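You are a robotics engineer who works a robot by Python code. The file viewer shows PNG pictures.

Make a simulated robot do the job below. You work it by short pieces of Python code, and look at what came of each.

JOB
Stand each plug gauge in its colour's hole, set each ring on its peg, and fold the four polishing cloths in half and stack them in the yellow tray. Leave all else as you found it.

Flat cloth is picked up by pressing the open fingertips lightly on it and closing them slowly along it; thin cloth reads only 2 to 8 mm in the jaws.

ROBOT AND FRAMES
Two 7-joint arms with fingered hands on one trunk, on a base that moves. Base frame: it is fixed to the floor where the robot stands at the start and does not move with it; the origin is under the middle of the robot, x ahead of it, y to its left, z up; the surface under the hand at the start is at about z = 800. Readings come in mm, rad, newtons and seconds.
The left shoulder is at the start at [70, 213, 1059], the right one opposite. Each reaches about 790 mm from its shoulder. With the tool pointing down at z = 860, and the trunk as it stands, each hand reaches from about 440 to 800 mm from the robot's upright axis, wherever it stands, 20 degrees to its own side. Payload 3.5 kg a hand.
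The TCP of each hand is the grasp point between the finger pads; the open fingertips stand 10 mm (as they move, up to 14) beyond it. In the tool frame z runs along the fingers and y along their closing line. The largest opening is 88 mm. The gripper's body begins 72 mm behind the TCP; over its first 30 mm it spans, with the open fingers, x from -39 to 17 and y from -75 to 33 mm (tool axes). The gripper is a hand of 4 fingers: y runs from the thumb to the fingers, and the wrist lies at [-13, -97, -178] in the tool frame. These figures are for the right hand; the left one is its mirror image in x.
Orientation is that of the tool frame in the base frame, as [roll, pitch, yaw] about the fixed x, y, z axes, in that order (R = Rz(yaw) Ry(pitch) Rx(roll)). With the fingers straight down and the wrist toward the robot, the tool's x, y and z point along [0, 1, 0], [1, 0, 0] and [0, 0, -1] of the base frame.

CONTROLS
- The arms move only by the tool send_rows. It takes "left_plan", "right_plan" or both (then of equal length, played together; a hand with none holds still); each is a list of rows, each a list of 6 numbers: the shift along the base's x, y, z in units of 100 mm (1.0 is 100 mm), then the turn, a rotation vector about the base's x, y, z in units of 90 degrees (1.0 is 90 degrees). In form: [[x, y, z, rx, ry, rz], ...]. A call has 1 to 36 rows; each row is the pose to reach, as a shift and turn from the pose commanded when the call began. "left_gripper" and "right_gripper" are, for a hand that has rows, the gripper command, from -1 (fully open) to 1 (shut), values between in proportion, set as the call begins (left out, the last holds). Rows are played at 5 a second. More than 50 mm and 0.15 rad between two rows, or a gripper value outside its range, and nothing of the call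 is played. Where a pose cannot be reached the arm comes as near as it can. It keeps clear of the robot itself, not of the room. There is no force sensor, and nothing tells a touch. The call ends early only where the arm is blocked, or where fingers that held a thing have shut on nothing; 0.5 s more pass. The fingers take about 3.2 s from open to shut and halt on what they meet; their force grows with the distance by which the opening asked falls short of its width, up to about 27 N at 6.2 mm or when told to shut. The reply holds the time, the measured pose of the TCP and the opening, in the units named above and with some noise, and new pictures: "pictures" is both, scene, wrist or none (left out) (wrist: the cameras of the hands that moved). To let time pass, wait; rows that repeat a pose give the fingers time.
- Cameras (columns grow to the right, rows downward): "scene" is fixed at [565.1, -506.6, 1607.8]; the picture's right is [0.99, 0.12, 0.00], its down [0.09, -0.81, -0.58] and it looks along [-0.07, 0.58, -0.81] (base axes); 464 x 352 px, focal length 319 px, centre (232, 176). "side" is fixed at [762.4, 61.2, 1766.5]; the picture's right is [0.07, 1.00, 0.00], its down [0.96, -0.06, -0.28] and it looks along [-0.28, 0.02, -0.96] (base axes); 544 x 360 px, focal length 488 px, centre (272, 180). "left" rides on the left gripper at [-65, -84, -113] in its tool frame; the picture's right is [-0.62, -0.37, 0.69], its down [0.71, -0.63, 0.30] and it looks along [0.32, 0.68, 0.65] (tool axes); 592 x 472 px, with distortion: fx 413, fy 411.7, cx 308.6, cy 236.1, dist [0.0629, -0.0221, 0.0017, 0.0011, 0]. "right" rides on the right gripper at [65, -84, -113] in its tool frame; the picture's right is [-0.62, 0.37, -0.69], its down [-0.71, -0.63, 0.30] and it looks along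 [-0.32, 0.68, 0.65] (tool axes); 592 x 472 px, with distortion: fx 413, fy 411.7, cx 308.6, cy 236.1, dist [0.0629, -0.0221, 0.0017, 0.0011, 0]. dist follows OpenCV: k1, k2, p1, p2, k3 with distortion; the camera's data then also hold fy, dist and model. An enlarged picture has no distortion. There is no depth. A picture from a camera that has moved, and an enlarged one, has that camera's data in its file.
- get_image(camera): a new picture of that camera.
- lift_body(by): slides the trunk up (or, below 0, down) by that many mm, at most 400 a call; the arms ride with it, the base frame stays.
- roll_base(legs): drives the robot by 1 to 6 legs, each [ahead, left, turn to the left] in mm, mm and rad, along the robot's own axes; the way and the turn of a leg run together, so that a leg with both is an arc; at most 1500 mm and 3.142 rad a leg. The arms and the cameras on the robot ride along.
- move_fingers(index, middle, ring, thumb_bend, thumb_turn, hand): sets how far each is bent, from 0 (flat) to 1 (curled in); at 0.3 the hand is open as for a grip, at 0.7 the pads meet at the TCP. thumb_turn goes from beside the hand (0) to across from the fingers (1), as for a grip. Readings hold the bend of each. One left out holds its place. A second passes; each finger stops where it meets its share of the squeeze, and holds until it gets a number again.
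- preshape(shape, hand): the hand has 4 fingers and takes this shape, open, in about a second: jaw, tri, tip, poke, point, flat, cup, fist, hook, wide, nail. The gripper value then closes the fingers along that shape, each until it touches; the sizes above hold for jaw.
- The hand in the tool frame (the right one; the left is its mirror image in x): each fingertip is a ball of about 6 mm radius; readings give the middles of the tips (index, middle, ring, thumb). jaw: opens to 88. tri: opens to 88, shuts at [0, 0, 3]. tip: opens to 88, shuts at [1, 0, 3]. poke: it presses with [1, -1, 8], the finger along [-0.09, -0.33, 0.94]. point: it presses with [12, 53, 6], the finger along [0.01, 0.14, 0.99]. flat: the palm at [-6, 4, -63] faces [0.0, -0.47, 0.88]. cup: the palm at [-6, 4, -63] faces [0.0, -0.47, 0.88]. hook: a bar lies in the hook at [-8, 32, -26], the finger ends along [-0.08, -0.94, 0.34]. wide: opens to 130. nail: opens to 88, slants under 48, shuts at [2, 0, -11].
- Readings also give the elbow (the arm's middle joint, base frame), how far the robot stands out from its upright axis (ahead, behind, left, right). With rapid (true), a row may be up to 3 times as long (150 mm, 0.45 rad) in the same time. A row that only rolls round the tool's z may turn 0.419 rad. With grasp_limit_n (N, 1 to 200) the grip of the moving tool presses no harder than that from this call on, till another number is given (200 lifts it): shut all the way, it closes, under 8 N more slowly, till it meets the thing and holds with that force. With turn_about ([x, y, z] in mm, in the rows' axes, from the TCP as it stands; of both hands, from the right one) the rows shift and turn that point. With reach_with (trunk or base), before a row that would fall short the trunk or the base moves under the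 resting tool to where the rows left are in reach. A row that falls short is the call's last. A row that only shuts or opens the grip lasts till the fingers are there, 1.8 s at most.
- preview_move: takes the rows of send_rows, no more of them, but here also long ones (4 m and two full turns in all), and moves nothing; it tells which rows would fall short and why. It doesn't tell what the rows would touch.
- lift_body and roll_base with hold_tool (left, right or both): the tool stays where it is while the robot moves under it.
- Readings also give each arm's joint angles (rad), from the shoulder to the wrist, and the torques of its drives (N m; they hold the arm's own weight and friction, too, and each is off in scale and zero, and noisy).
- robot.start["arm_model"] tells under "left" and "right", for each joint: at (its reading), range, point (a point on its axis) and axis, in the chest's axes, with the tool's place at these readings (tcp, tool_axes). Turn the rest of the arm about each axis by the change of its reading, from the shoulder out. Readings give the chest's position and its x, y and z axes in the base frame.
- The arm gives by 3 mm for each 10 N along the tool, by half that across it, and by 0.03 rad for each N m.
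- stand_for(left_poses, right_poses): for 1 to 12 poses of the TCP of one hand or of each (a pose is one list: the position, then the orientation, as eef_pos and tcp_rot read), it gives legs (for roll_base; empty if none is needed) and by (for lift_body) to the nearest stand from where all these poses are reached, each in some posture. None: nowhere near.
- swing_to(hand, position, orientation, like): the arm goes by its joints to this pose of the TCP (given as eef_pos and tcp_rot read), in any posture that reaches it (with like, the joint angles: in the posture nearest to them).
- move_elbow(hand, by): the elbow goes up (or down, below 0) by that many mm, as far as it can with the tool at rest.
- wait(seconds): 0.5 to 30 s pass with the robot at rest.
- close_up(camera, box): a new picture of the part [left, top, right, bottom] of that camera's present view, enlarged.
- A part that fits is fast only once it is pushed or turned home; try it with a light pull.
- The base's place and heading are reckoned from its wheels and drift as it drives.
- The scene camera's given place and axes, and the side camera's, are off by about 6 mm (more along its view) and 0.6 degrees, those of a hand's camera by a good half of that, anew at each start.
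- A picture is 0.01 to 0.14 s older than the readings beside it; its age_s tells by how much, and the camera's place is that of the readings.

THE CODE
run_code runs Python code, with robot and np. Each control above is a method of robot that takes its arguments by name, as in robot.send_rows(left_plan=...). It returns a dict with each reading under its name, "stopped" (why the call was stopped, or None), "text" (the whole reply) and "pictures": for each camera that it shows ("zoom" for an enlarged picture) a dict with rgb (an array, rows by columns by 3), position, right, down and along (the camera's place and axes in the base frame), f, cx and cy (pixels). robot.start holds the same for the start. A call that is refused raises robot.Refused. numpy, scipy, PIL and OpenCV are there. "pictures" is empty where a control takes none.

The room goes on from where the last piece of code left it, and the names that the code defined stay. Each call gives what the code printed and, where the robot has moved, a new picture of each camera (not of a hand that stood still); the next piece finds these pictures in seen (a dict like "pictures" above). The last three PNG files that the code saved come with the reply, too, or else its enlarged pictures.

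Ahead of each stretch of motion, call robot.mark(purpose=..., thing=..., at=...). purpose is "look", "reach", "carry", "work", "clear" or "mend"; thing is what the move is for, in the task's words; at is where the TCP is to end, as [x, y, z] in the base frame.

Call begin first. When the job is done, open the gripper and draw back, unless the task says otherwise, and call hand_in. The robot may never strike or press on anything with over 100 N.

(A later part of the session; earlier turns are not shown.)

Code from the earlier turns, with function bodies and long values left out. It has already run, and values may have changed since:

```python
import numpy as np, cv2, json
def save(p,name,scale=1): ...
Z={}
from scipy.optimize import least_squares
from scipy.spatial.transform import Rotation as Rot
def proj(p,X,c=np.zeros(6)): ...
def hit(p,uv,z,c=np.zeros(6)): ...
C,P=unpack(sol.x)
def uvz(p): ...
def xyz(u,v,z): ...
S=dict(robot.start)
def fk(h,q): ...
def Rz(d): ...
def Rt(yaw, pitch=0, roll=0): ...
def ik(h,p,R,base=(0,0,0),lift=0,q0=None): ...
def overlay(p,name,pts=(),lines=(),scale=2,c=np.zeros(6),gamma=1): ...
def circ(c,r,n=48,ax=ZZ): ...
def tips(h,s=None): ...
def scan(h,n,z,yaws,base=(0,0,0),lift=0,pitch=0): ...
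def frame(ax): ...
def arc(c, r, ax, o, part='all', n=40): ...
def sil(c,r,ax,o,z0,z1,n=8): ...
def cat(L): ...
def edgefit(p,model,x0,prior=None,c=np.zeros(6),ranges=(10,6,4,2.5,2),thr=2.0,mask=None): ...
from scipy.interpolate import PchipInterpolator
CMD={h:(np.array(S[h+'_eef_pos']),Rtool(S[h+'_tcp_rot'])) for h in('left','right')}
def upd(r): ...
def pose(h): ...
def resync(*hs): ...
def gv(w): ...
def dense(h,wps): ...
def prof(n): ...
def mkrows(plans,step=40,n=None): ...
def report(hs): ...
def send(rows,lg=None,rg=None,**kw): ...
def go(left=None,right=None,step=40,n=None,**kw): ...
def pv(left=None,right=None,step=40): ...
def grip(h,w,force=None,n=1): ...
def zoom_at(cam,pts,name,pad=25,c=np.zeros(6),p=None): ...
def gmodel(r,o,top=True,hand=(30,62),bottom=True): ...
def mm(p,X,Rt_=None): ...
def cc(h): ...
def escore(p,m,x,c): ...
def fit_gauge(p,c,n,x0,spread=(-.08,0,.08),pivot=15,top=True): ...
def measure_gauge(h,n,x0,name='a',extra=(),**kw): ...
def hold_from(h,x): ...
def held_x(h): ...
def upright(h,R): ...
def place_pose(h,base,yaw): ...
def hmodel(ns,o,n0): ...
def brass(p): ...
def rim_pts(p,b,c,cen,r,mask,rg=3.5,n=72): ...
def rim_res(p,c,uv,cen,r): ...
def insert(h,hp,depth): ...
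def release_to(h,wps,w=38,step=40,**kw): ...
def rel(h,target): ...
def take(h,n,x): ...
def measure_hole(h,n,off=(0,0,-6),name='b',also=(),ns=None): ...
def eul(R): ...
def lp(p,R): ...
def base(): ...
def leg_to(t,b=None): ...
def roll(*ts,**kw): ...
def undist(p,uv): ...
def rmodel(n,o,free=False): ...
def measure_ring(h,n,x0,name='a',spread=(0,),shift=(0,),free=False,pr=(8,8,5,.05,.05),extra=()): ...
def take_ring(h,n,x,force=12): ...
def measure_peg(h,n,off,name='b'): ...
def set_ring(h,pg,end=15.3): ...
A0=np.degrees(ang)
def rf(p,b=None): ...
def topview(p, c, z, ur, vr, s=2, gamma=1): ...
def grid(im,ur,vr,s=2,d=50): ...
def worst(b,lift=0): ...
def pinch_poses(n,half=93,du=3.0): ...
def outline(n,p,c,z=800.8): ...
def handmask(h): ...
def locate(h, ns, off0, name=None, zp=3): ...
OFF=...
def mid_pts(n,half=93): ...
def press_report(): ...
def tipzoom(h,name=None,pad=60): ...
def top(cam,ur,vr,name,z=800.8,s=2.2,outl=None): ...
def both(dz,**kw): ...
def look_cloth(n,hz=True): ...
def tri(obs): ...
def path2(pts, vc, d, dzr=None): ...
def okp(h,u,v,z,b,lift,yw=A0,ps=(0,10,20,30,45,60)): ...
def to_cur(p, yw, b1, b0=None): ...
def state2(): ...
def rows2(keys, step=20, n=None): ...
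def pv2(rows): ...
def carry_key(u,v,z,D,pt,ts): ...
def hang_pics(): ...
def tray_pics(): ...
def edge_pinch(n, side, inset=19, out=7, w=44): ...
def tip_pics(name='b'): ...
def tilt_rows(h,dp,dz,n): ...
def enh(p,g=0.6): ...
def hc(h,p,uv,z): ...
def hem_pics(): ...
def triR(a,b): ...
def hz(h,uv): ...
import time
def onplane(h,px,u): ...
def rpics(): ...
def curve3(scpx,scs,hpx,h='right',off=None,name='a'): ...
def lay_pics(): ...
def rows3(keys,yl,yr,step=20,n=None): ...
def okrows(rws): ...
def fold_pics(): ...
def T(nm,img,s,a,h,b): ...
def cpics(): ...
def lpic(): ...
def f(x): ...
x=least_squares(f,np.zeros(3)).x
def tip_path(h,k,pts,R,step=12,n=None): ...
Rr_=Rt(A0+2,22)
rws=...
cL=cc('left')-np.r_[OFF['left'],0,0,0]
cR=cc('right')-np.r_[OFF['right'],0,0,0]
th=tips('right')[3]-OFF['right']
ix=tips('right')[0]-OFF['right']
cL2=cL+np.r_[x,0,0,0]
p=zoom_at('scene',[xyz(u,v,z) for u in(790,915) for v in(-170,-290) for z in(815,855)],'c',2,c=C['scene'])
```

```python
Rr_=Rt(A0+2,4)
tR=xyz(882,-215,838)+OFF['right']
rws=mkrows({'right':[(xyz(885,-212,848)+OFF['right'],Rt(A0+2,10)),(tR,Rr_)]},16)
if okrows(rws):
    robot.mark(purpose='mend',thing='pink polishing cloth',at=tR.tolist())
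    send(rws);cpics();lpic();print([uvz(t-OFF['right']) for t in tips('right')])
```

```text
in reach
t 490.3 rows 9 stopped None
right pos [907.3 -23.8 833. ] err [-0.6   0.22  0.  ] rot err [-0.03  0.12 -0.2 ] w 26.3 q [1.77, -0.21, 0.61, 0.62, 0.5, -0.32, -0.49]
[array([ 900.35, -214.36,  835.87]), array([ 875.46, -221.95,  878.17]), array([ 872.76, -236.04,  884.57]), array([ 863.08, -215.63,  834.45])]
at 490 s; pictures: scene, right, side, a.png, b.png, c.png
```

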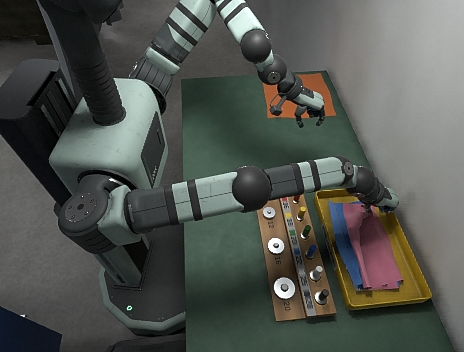

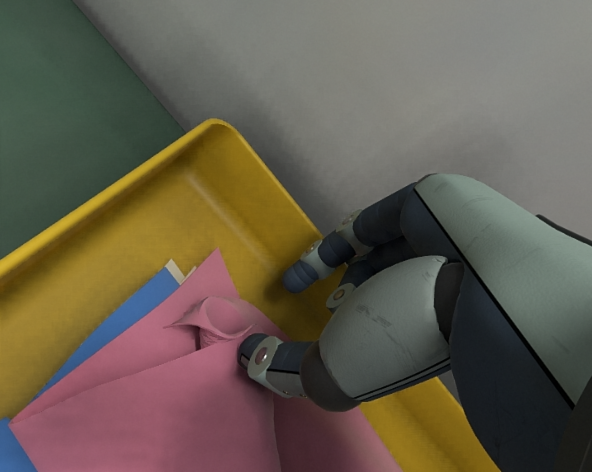

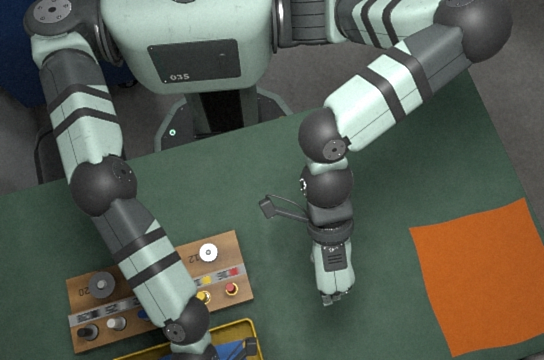

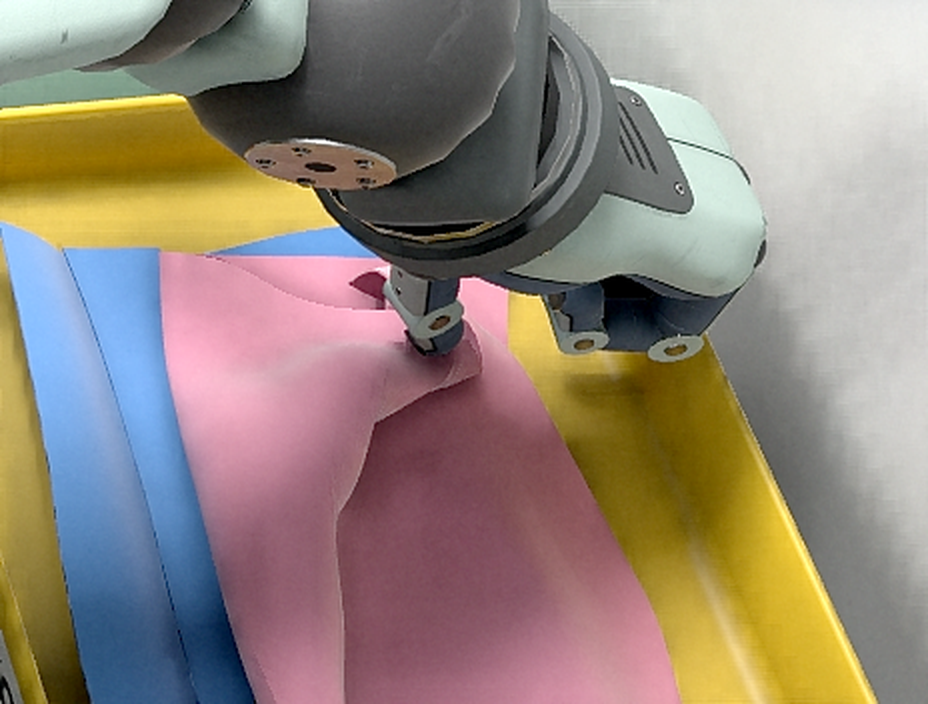

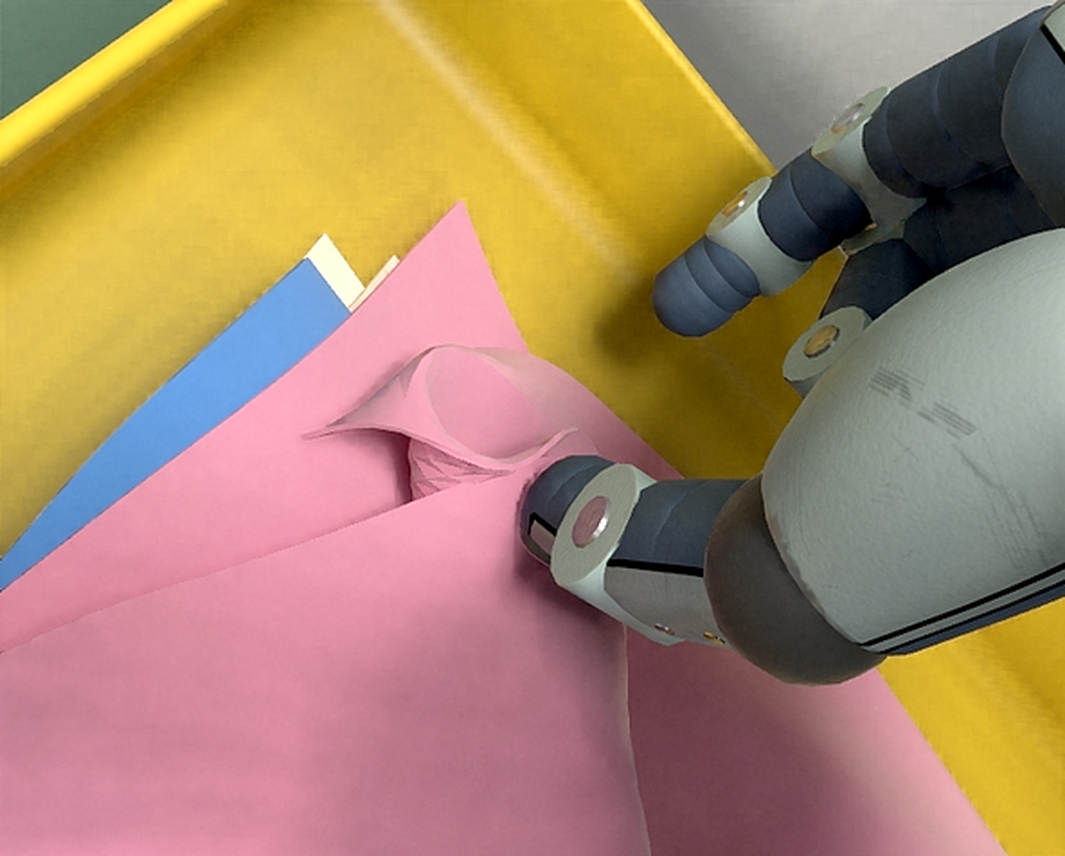

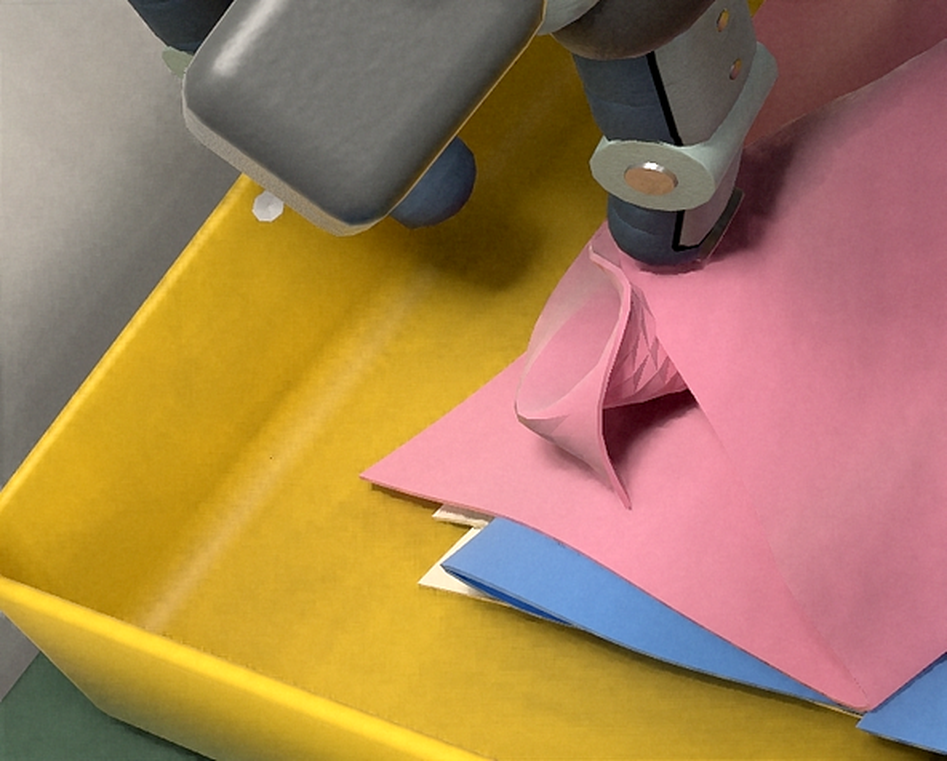

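```python
robot.mark(purpose='mend',thing='pink polishing cloth',at=(xyz(871,-215,836)+OFF['right']).tolist())
rws=np.array([np.r_[xyz(-a,0,-b)/100,0,0,0] for a,b in[(2,0.5),(4.5,1),(7,1),(9,1),(10,1),(10,1),(10,1),(10,1)]])
send({'right':rws},rg=0);cpics();lpic();print(S['right_fingertips'],[uvz(t-OFF['right']) for t in tips('right')])
```

```text
t 492.4 rows 8 stopped None
right pos [897.2 -26.2 832.1] err [-0.95  0.05  0.1 ] rot err [-0.03  0.12 -0.2 ] w 0.0 q [1.82, -0.16, 0.64, 0.77, 0.5, -0.24, -0.48]
[[2.5, -0.7, 3.2], [-6.3, -2.4, -42.5], [-21.3, -6.0, -48.9], [-2.0, -5.5, 3.9]] [array([ 870.52, -212.26,  833.86]), array([ 866.02, -221.21,  879.34]), array([ 862.47, -236.32,  885.48]), array([ 865.92, -216.91,  832.84])]
at 493 s; pictures: scene, right, side, a.png, b.png, c.png
```

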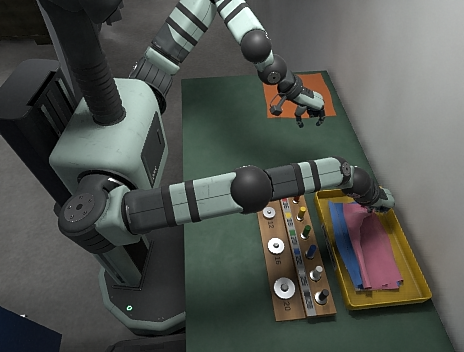

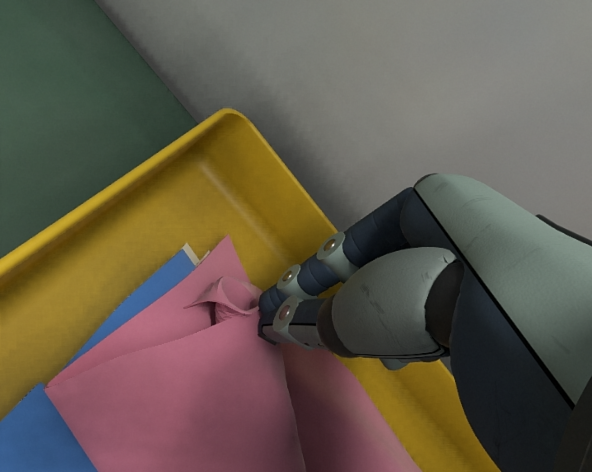

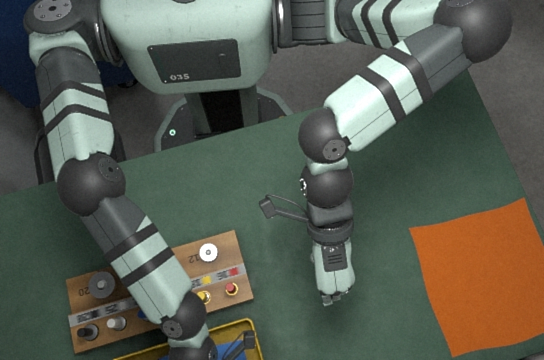

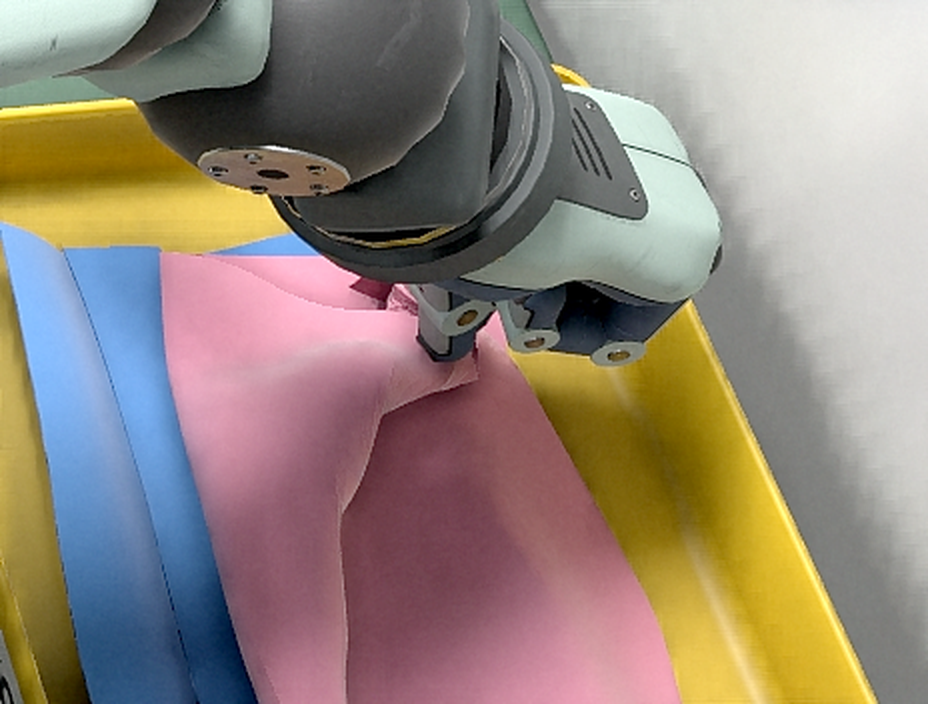

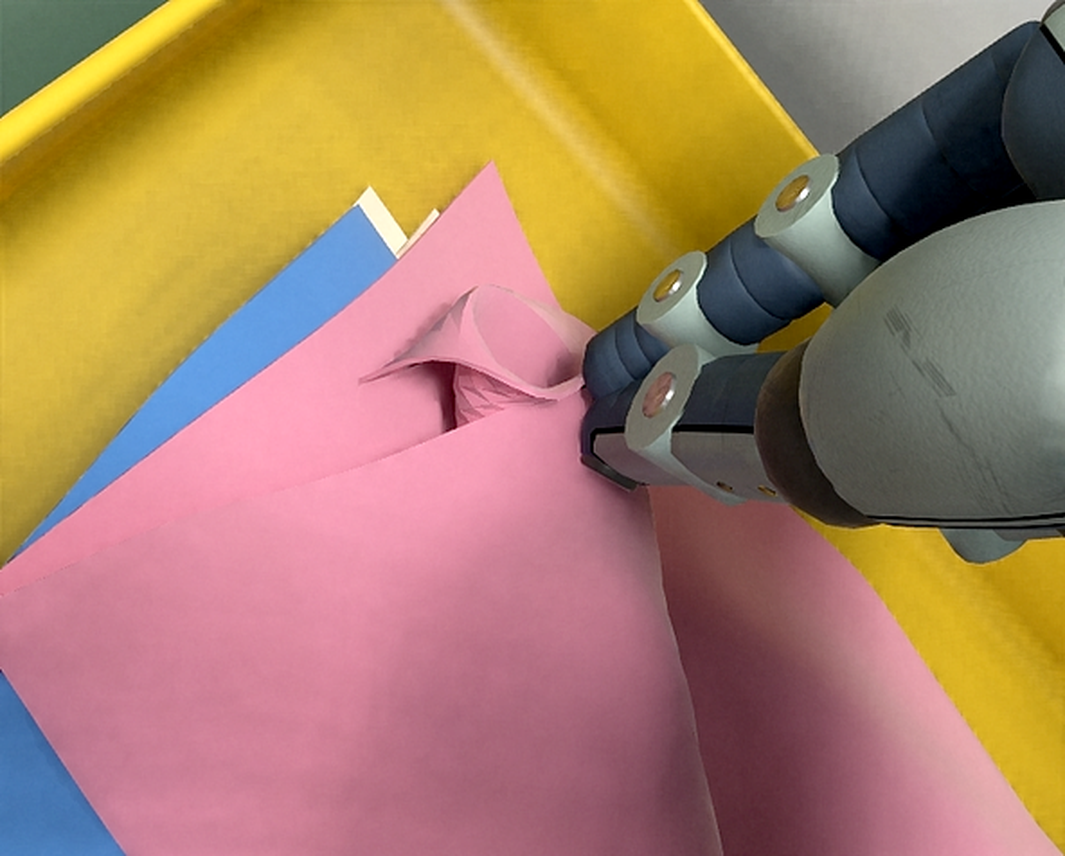

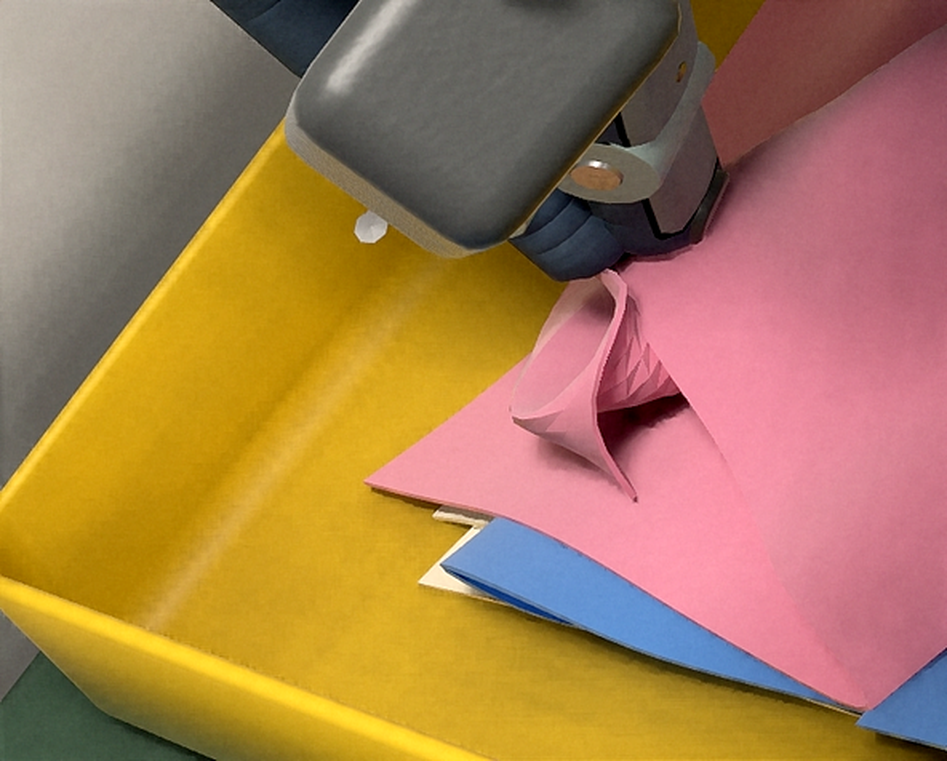

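```python
Rr_=CMD['right'][1]
pts=[(858,-209,833),(848,-203,829),(837,-196,827)]
rws=mkrows({'right':[(xyz(*p)+OFF['right'],Rr_) for p in pts]},8)
robot.mark(purpose='mend',thing='pink polishing cloth',at=(xyz(*pts[-1])+OFF['right']).tolist())
send(rws);time.sleep(1.0);cpics();lpic();print([uvz(t-OFF['right']) for t in tips('right')])
```

```text
t 494.8 rows 8 stopped None
right pos [858.5 -15.2 821.5] err [-1.3   0.33 -0.5 ] rot err [-0.02  0.07 -0.09] w 0.0 q [1.91, -0.11, 0.7, 1.06, 0.53, -0.06, -0.39]
[array([ 838.28, -191.01,  823.47]), array([ 831.19, -201.95,  876.49]), array([ 828.75, -216.44,  881.  ]), array([ 832.49, -197.51,  823.36])]
at 495 s; pictures: scene, right, side, a.png, b.png, c.png
```

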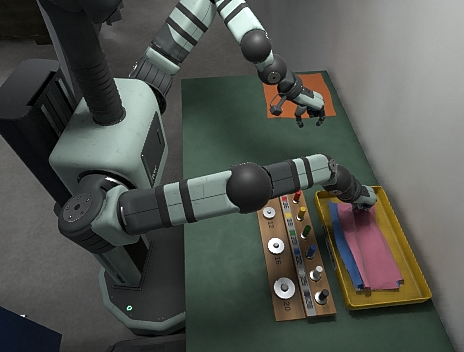

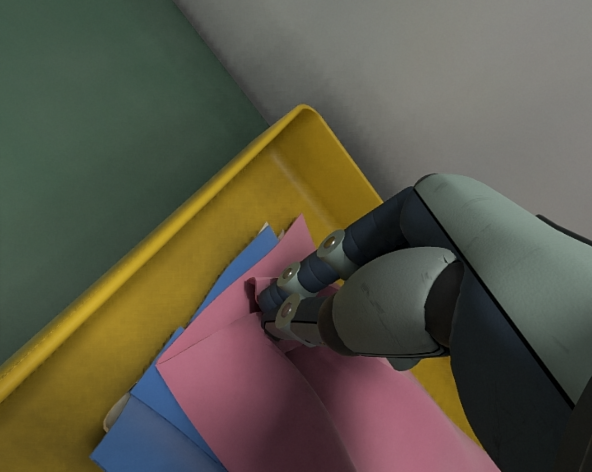

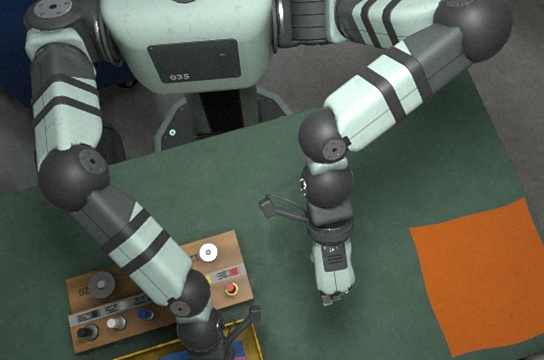

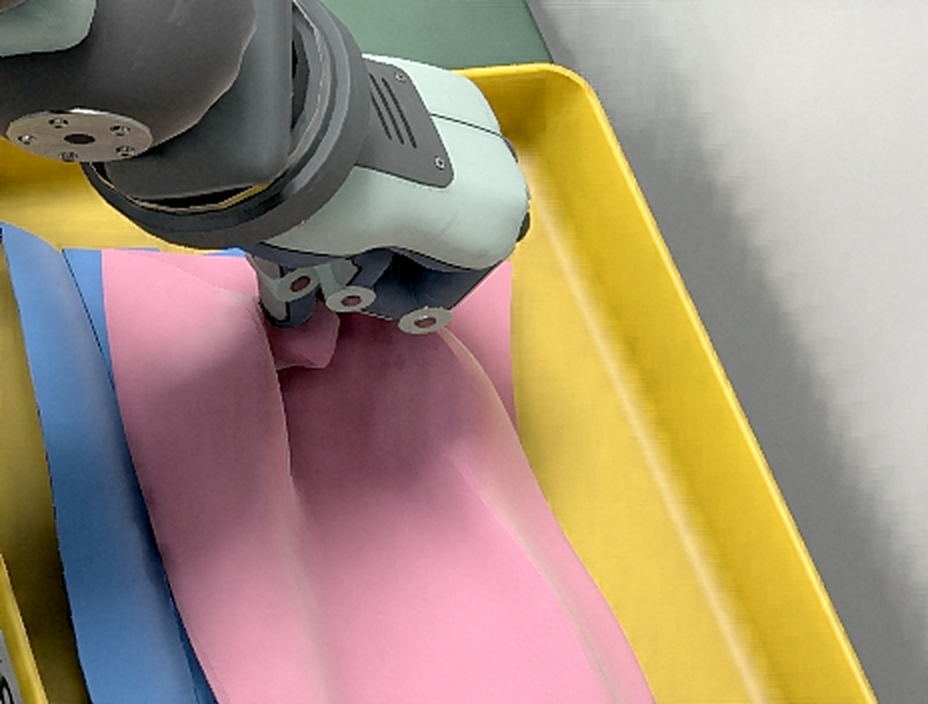

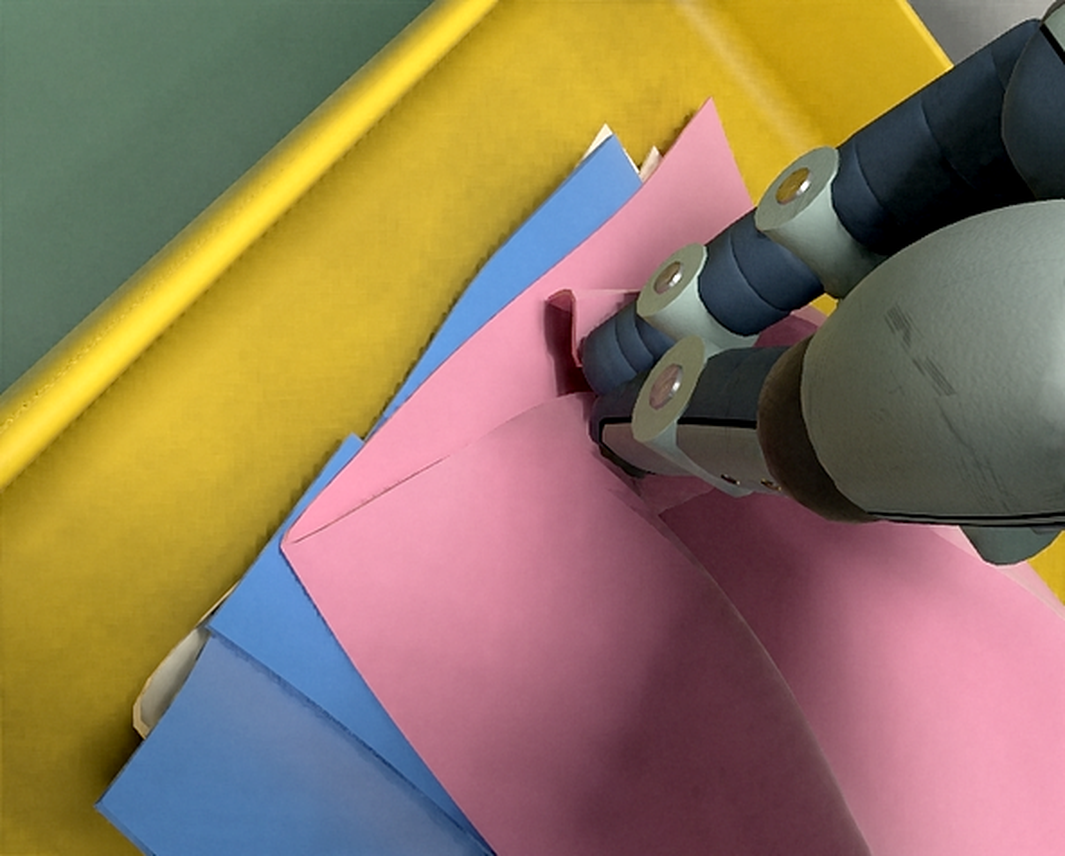

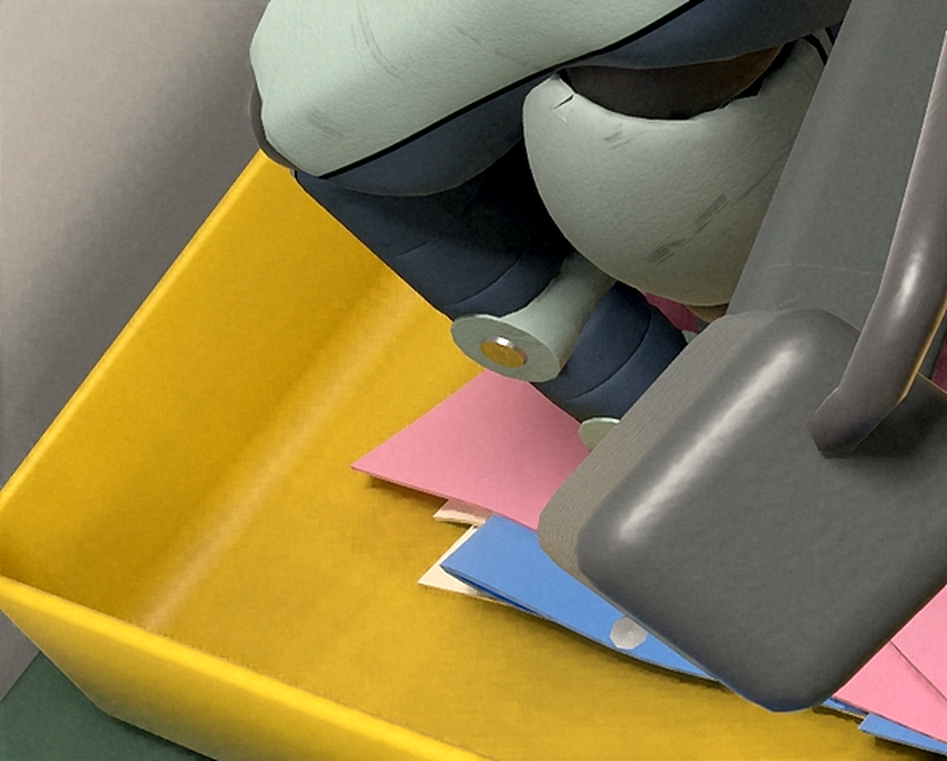

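```python
Rr_=CMD['right'][1]
tR=xyz(852,-200,866)+OFF['right']
robot.mark(purpose='mend',thing='pink polishing cloth',at=tR.tolist())
go(right=[(CMD['right'][0]+[0,0,20],Rr_)],n=3)
go(right=[(tR,Rr_)],n=3,rg=24);time.sleep(1.5);cpics();lpic()
```

```text
t 495.9 rows 3 stopped None
right pos [859.  -15.  841.5] err [-0.8   0.53 -0.5 ] rot err [-0.03  0.12 -0.14] w 0.0 q [1.94, -0.1, 0.74, 1.06, 0.57, -0.08, -0.42]
t 497.2 rows 3 stopped None
right pos [874.7 -15.9 860.6] err [-0.61  0.18 -0.4 ] rot err [-0.03  0.12 -0.14] w 22.4 q [1.94, -0.12, 0.73, 0.95, 0.57, -0.17, -0.45]
at 497 s; pictures: scene, right, side, a.png, b.png, c.png
```

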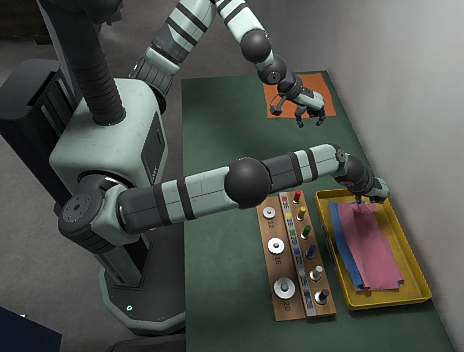

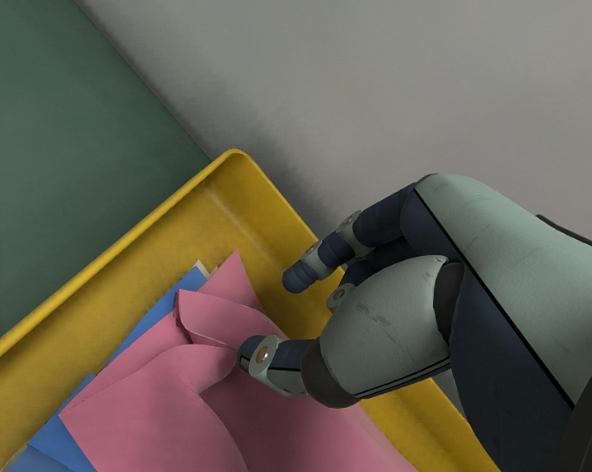

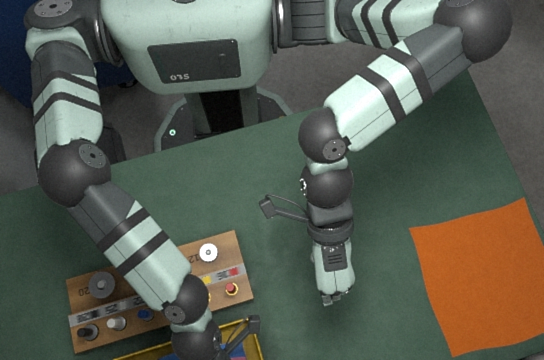

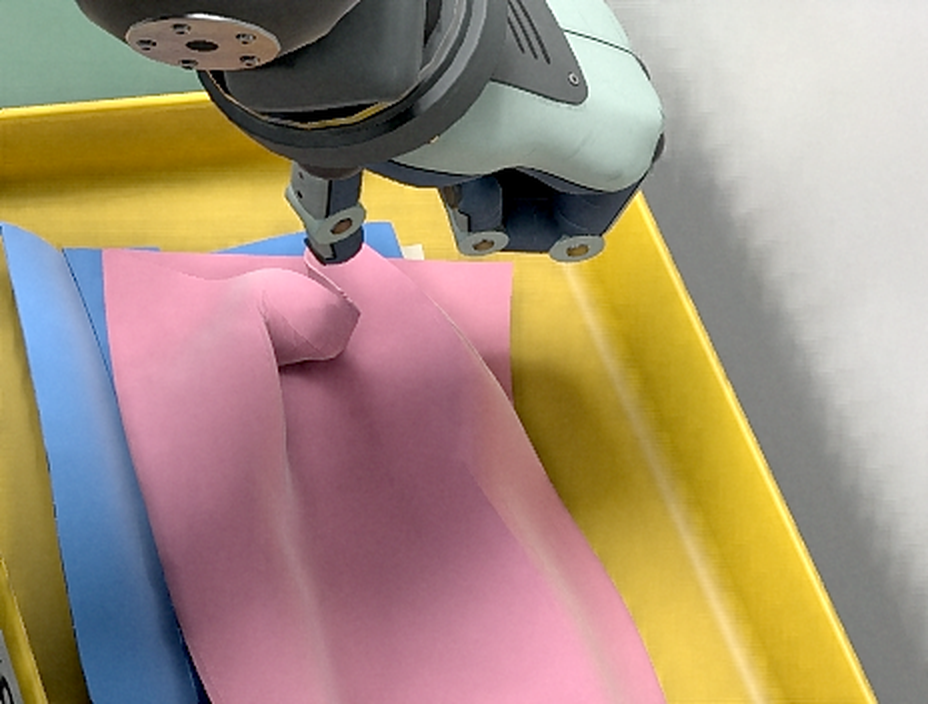

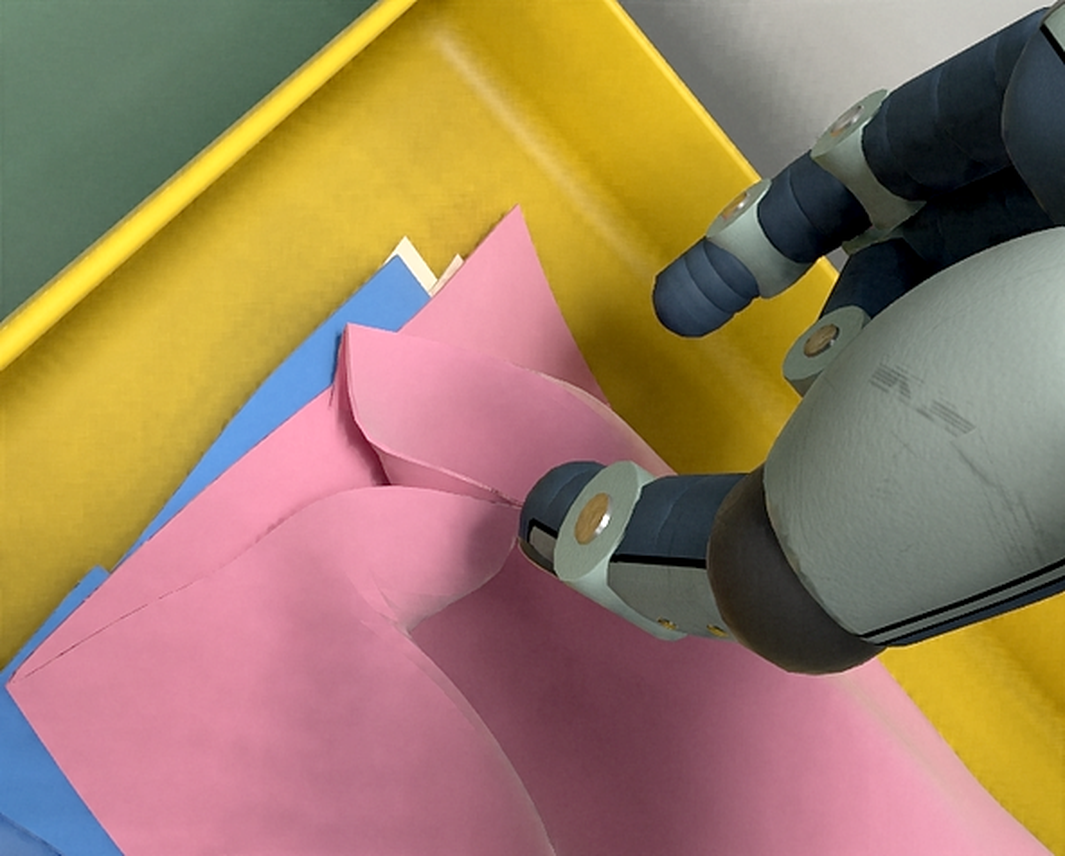

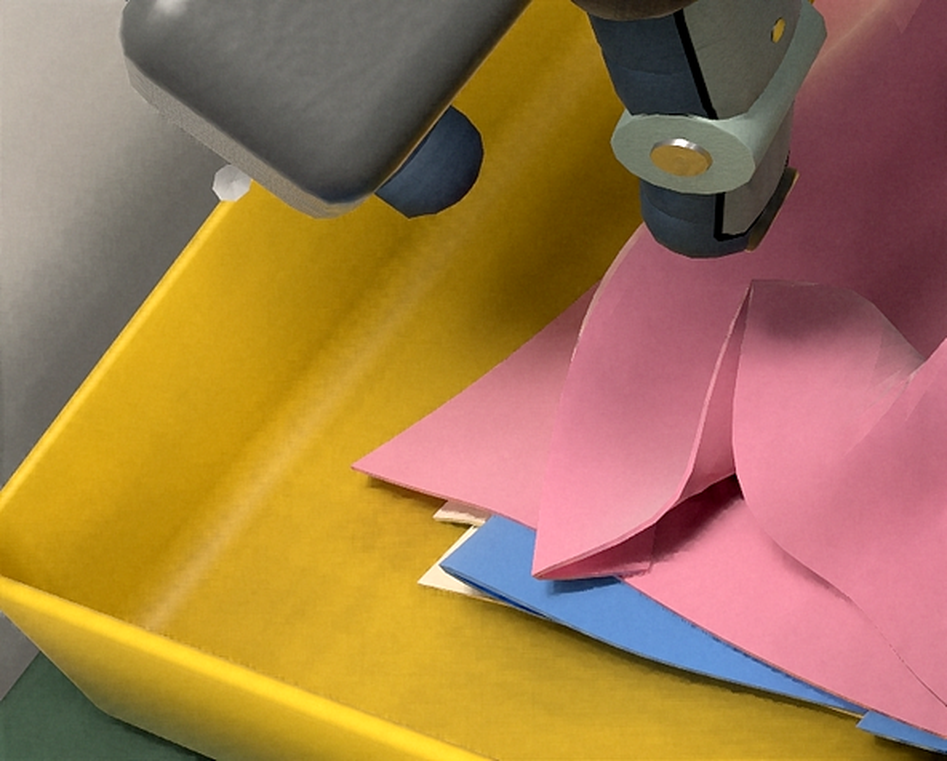

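```python
cL=cc('left')-np.r_[OFF['left'],0,0,0];cR=cc('right')-np.r_[OFF['right'],0,0,0]
th=tips('right')[3]-OFF['right'];ix=tips('right')[0]-OFF['right'];cL2=cL+np.r_[x,0,0,0];print(uvz(th),uvz(ix),proj(Z['left'],np.array([ix,th]),cL2)*1.6)
for nm,a,b,s in [('lower corner',(351,467),(517,205),(514,263)),('A',(533,575),(347,325),None),('B',(650,572),(331,403),None),('apex',(750,282),(518,505),(360,315)),('kink',(660,520),(365,435),None),('blue',(441,567),(398,255),(391,222))]:
    X,e=tri([(Z['left'],np.array(a)/1.6,cL2),(Z['right'],np.array(b)/1.8,cR)]);print(nm,uvz(X).round(1),e,end=' | ')
    if s: X,e=tri([(Z['a'],np.array(s)/2.0,C['scene']),(Z['right'],np.array(b)/1.8,cR)]);print(uvz(X).round(1),e)
    else: print()
def curveLR(lpx,ls,rpx,rs):
    sp=np.array(lpx,float)/ls;sp=PchipInterpolator(np.linspace(0,1,len(sp)),sp)(np.linspace(0,1,150))
    for px in rpx:
        best=min(((tri([(Z['left'],q,cL2),(Z['right'],np.array(px)/rs,cR)])) for q in sp),key=lambda r:r[1][0])
        print(px,uvz(best[0]).round(1),best[1])
curveLR([(533,575),(545,500),(558,430),(575,355),(595,290),(640,228)],1.6,[(400,333),(470,350),(540,372),(600,402),(650,450)],1.8)
p=robot.close_up(camera='left',box=[520,35,592,115])['pictures']['zoom'];save(enh(p,0.9),'c.png',1.6)
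```

```text
[ 833.32 -201.07  861.46] [ 869.6  -198.9   863.72] [[422.43 171.27]
 [695.71 193.36]]
lower corner [ 894.7 -182.5  819.7] [0.1, 0.1] | [ 907.4 -186.8  804.7] [0.5, 0.5]
A [ 852.5 -172.8  823. ] [0.3, 0.3] | 
B [ 848.5 -181.7  811.2] [0.8, 0.8] | 
apex [ 843.3 -206.   835.6] [1.4, 1.4] | [ 849.5 -209.4  825.3] [0.4, 0.4]
kink [ 844.2 -185.2  820.1] [0.3, 0.3] | 
blue [ 870.8 -172.9  818.1] [0.3, 0.3] | [ 875.6 -174.3  810.8] [0.6, 0.6]
(400, 333) [ 864.6 -182.1  813.1] [0.0, 0.0]
(470, 350) [ 871.8 -193.2  813.2] [0.0, 0.0]
(540, 372) [ 876.1 -204.3  816.9] [0.0, 0.0]
(600, 402) [ 876.9 -214.4  822. ] [0.0, 0.0]
(650, 450) [ 876.1 -223.3  823.3] [2.8, 2.8]
at 497 s; pictures: c.png
```

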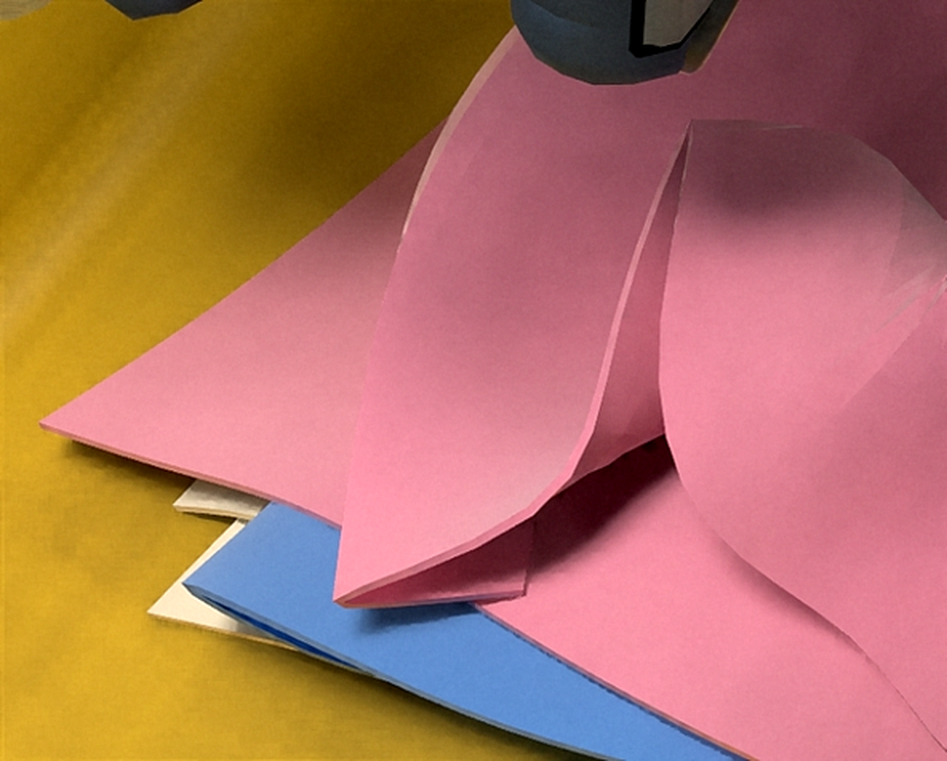

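```python
Rr_=Rt(A0+10,3)
tR=xyz(860,-187,828)+OFF['right']
rws=mkrows({'right':[(xyz(860,-187,848)+OFF['right'],Rr_),(tR,Rr_)]},13)
if okrows(rws):
    robot.mark(purpose='mend',thing='pink polishing cloth',at=tR.tolist())
    send(rws);cpics();lpic();print([uvz(t-OFF['right']) for t in tips('right')])
```

```text
in reach
t 499.2 rows 8 stopped None
right pos [879.7  -1.5 822.6] err [-0.51  0.13 -0.4 ] rot err [-0.04  0.4  -0.06] w 22.9 q [1.82, -0.16, 0.67, 0.8, 0.45, -0.26, -0.56]
[array([ 877.35, -183.44,  825.32]), array([ 855.9 , -193.77,  866.71]), array([ 855.31, -208.51,  873.65]), array([ 841.07, -190.09,  824.04])]
at 499 s; pictures: scene, right, side, a.png, b.png, c.png
```

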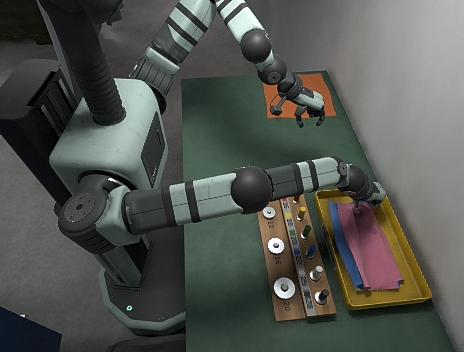

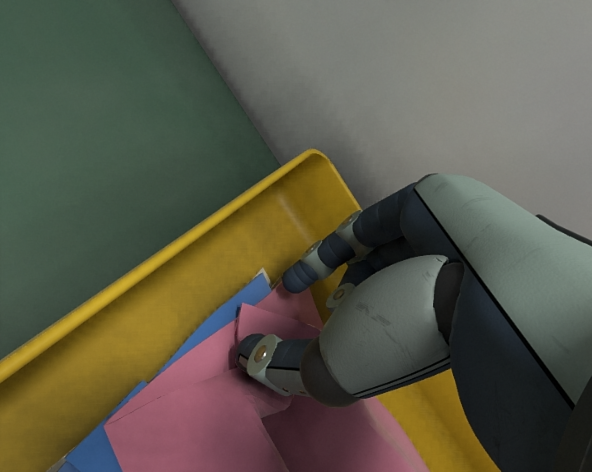

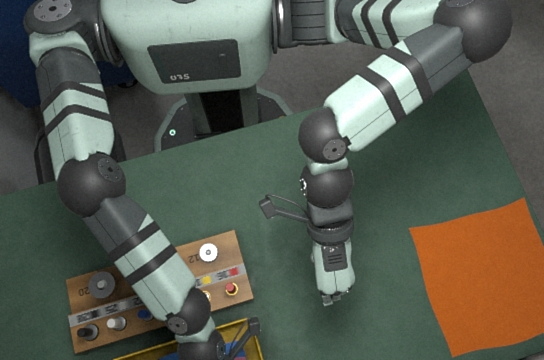

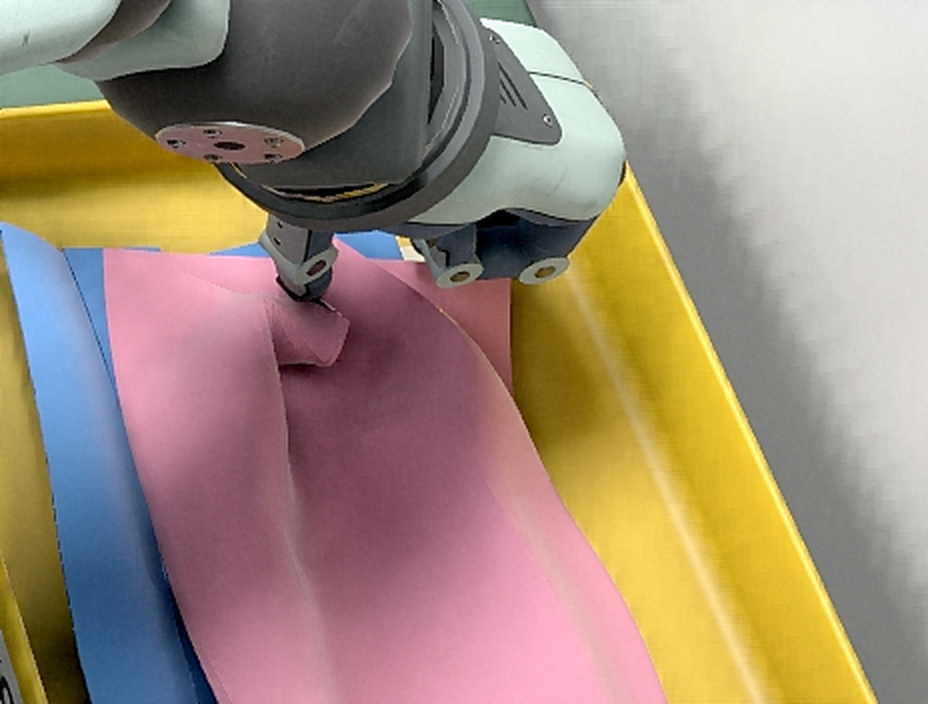

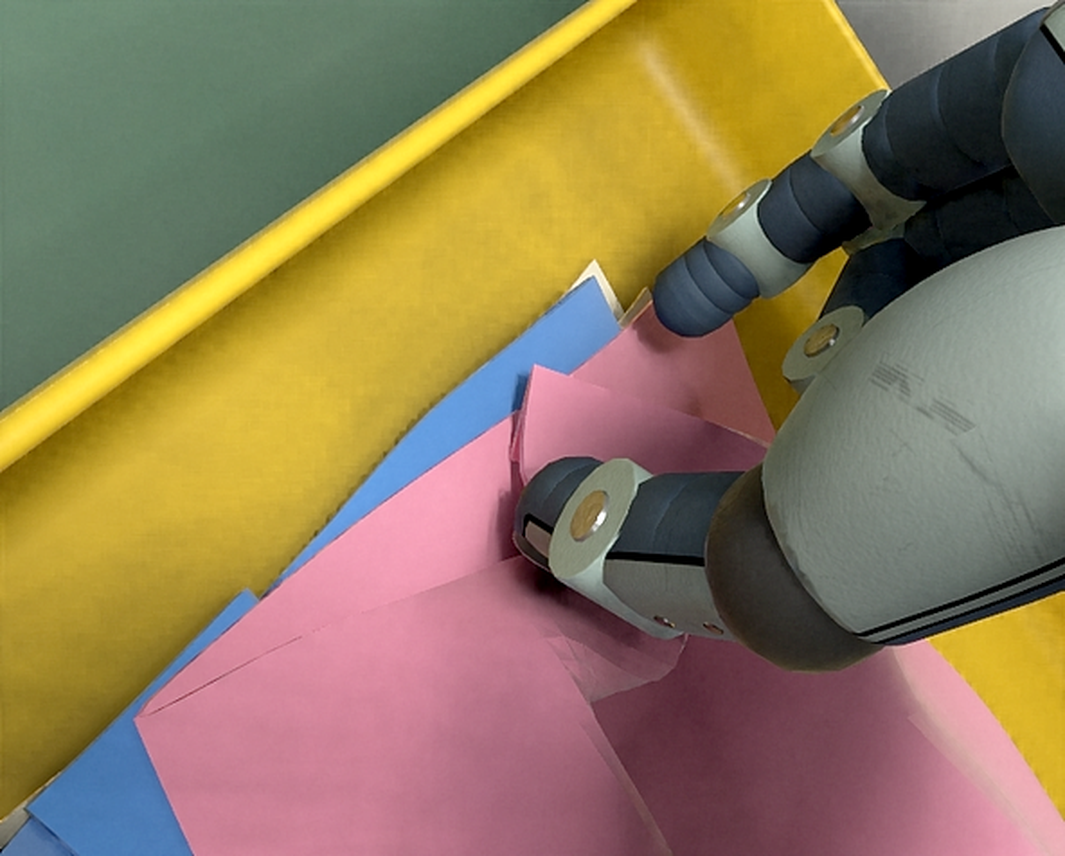

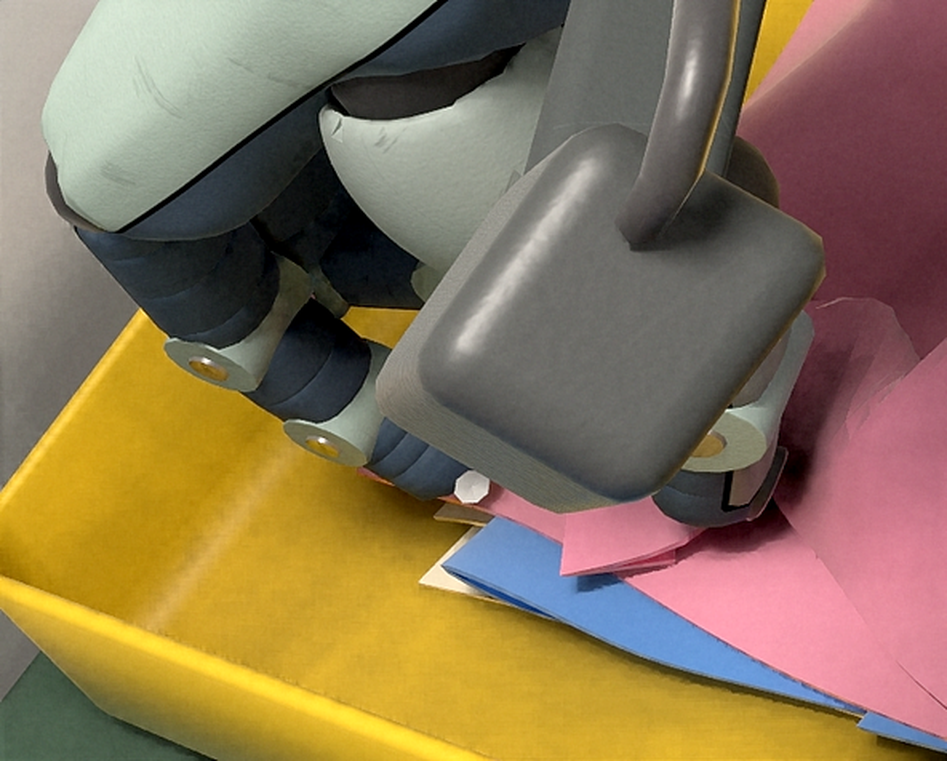

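```python
Rr_=Rt(A0+10,-3)
robot.mark(purpose='mend',thing='pink polishing cloth',at=(xyz(861,-188,827)+OFF['right']).tolist())
p1=xyz(858,-188,826.5)+OFF['right']
rv=Rot.from_matrix(Rr_@CMD['right'][1].T).as_rotvec()/(np.pi/2)
rws=np.array([np.r_[(p1+xyz(a,0,b)-CMD['right'][0])/100,rv] for a,b in[(0,0),(0.5,0),(1.5,0),(2.5,0.2),(3,0.4),(3,0.6),(3,0.8),(3,1)]])
if okrows({'right':rws}):
    send({'right':rws},rg=0);cpics();lpic();print(S['right_fingertips'],[uvz(t-OFF['right']) for t in tips('right')])
```

```text
in reach
t 501.4 rows 8 stopped None
right pos [881.4  -1.9 821.7] err [-0.01  0.48 -0.8 ] rot err [-0.22  0.23 -0.07] w 0.0 q [1.73, -0.28, 0.56, 0.5, 0.49, -0.53, -0.58]
[[1.6, 2.2, 2.8], [-7.6, -3.3, -44.8], [-21.6, -5.4, -51.2], [-1.9, -4.8, 4.0]] [array([ 862.83, -185.61,  823.77]), array([ 861.69, -195.05,  871.63]), array([ 862.4 , -209.13,  878.17]), array([ 856.48, -190.28,  822.99])]
at 501 s; pictures: scene, right, side, a.png, b.png, c.png
```

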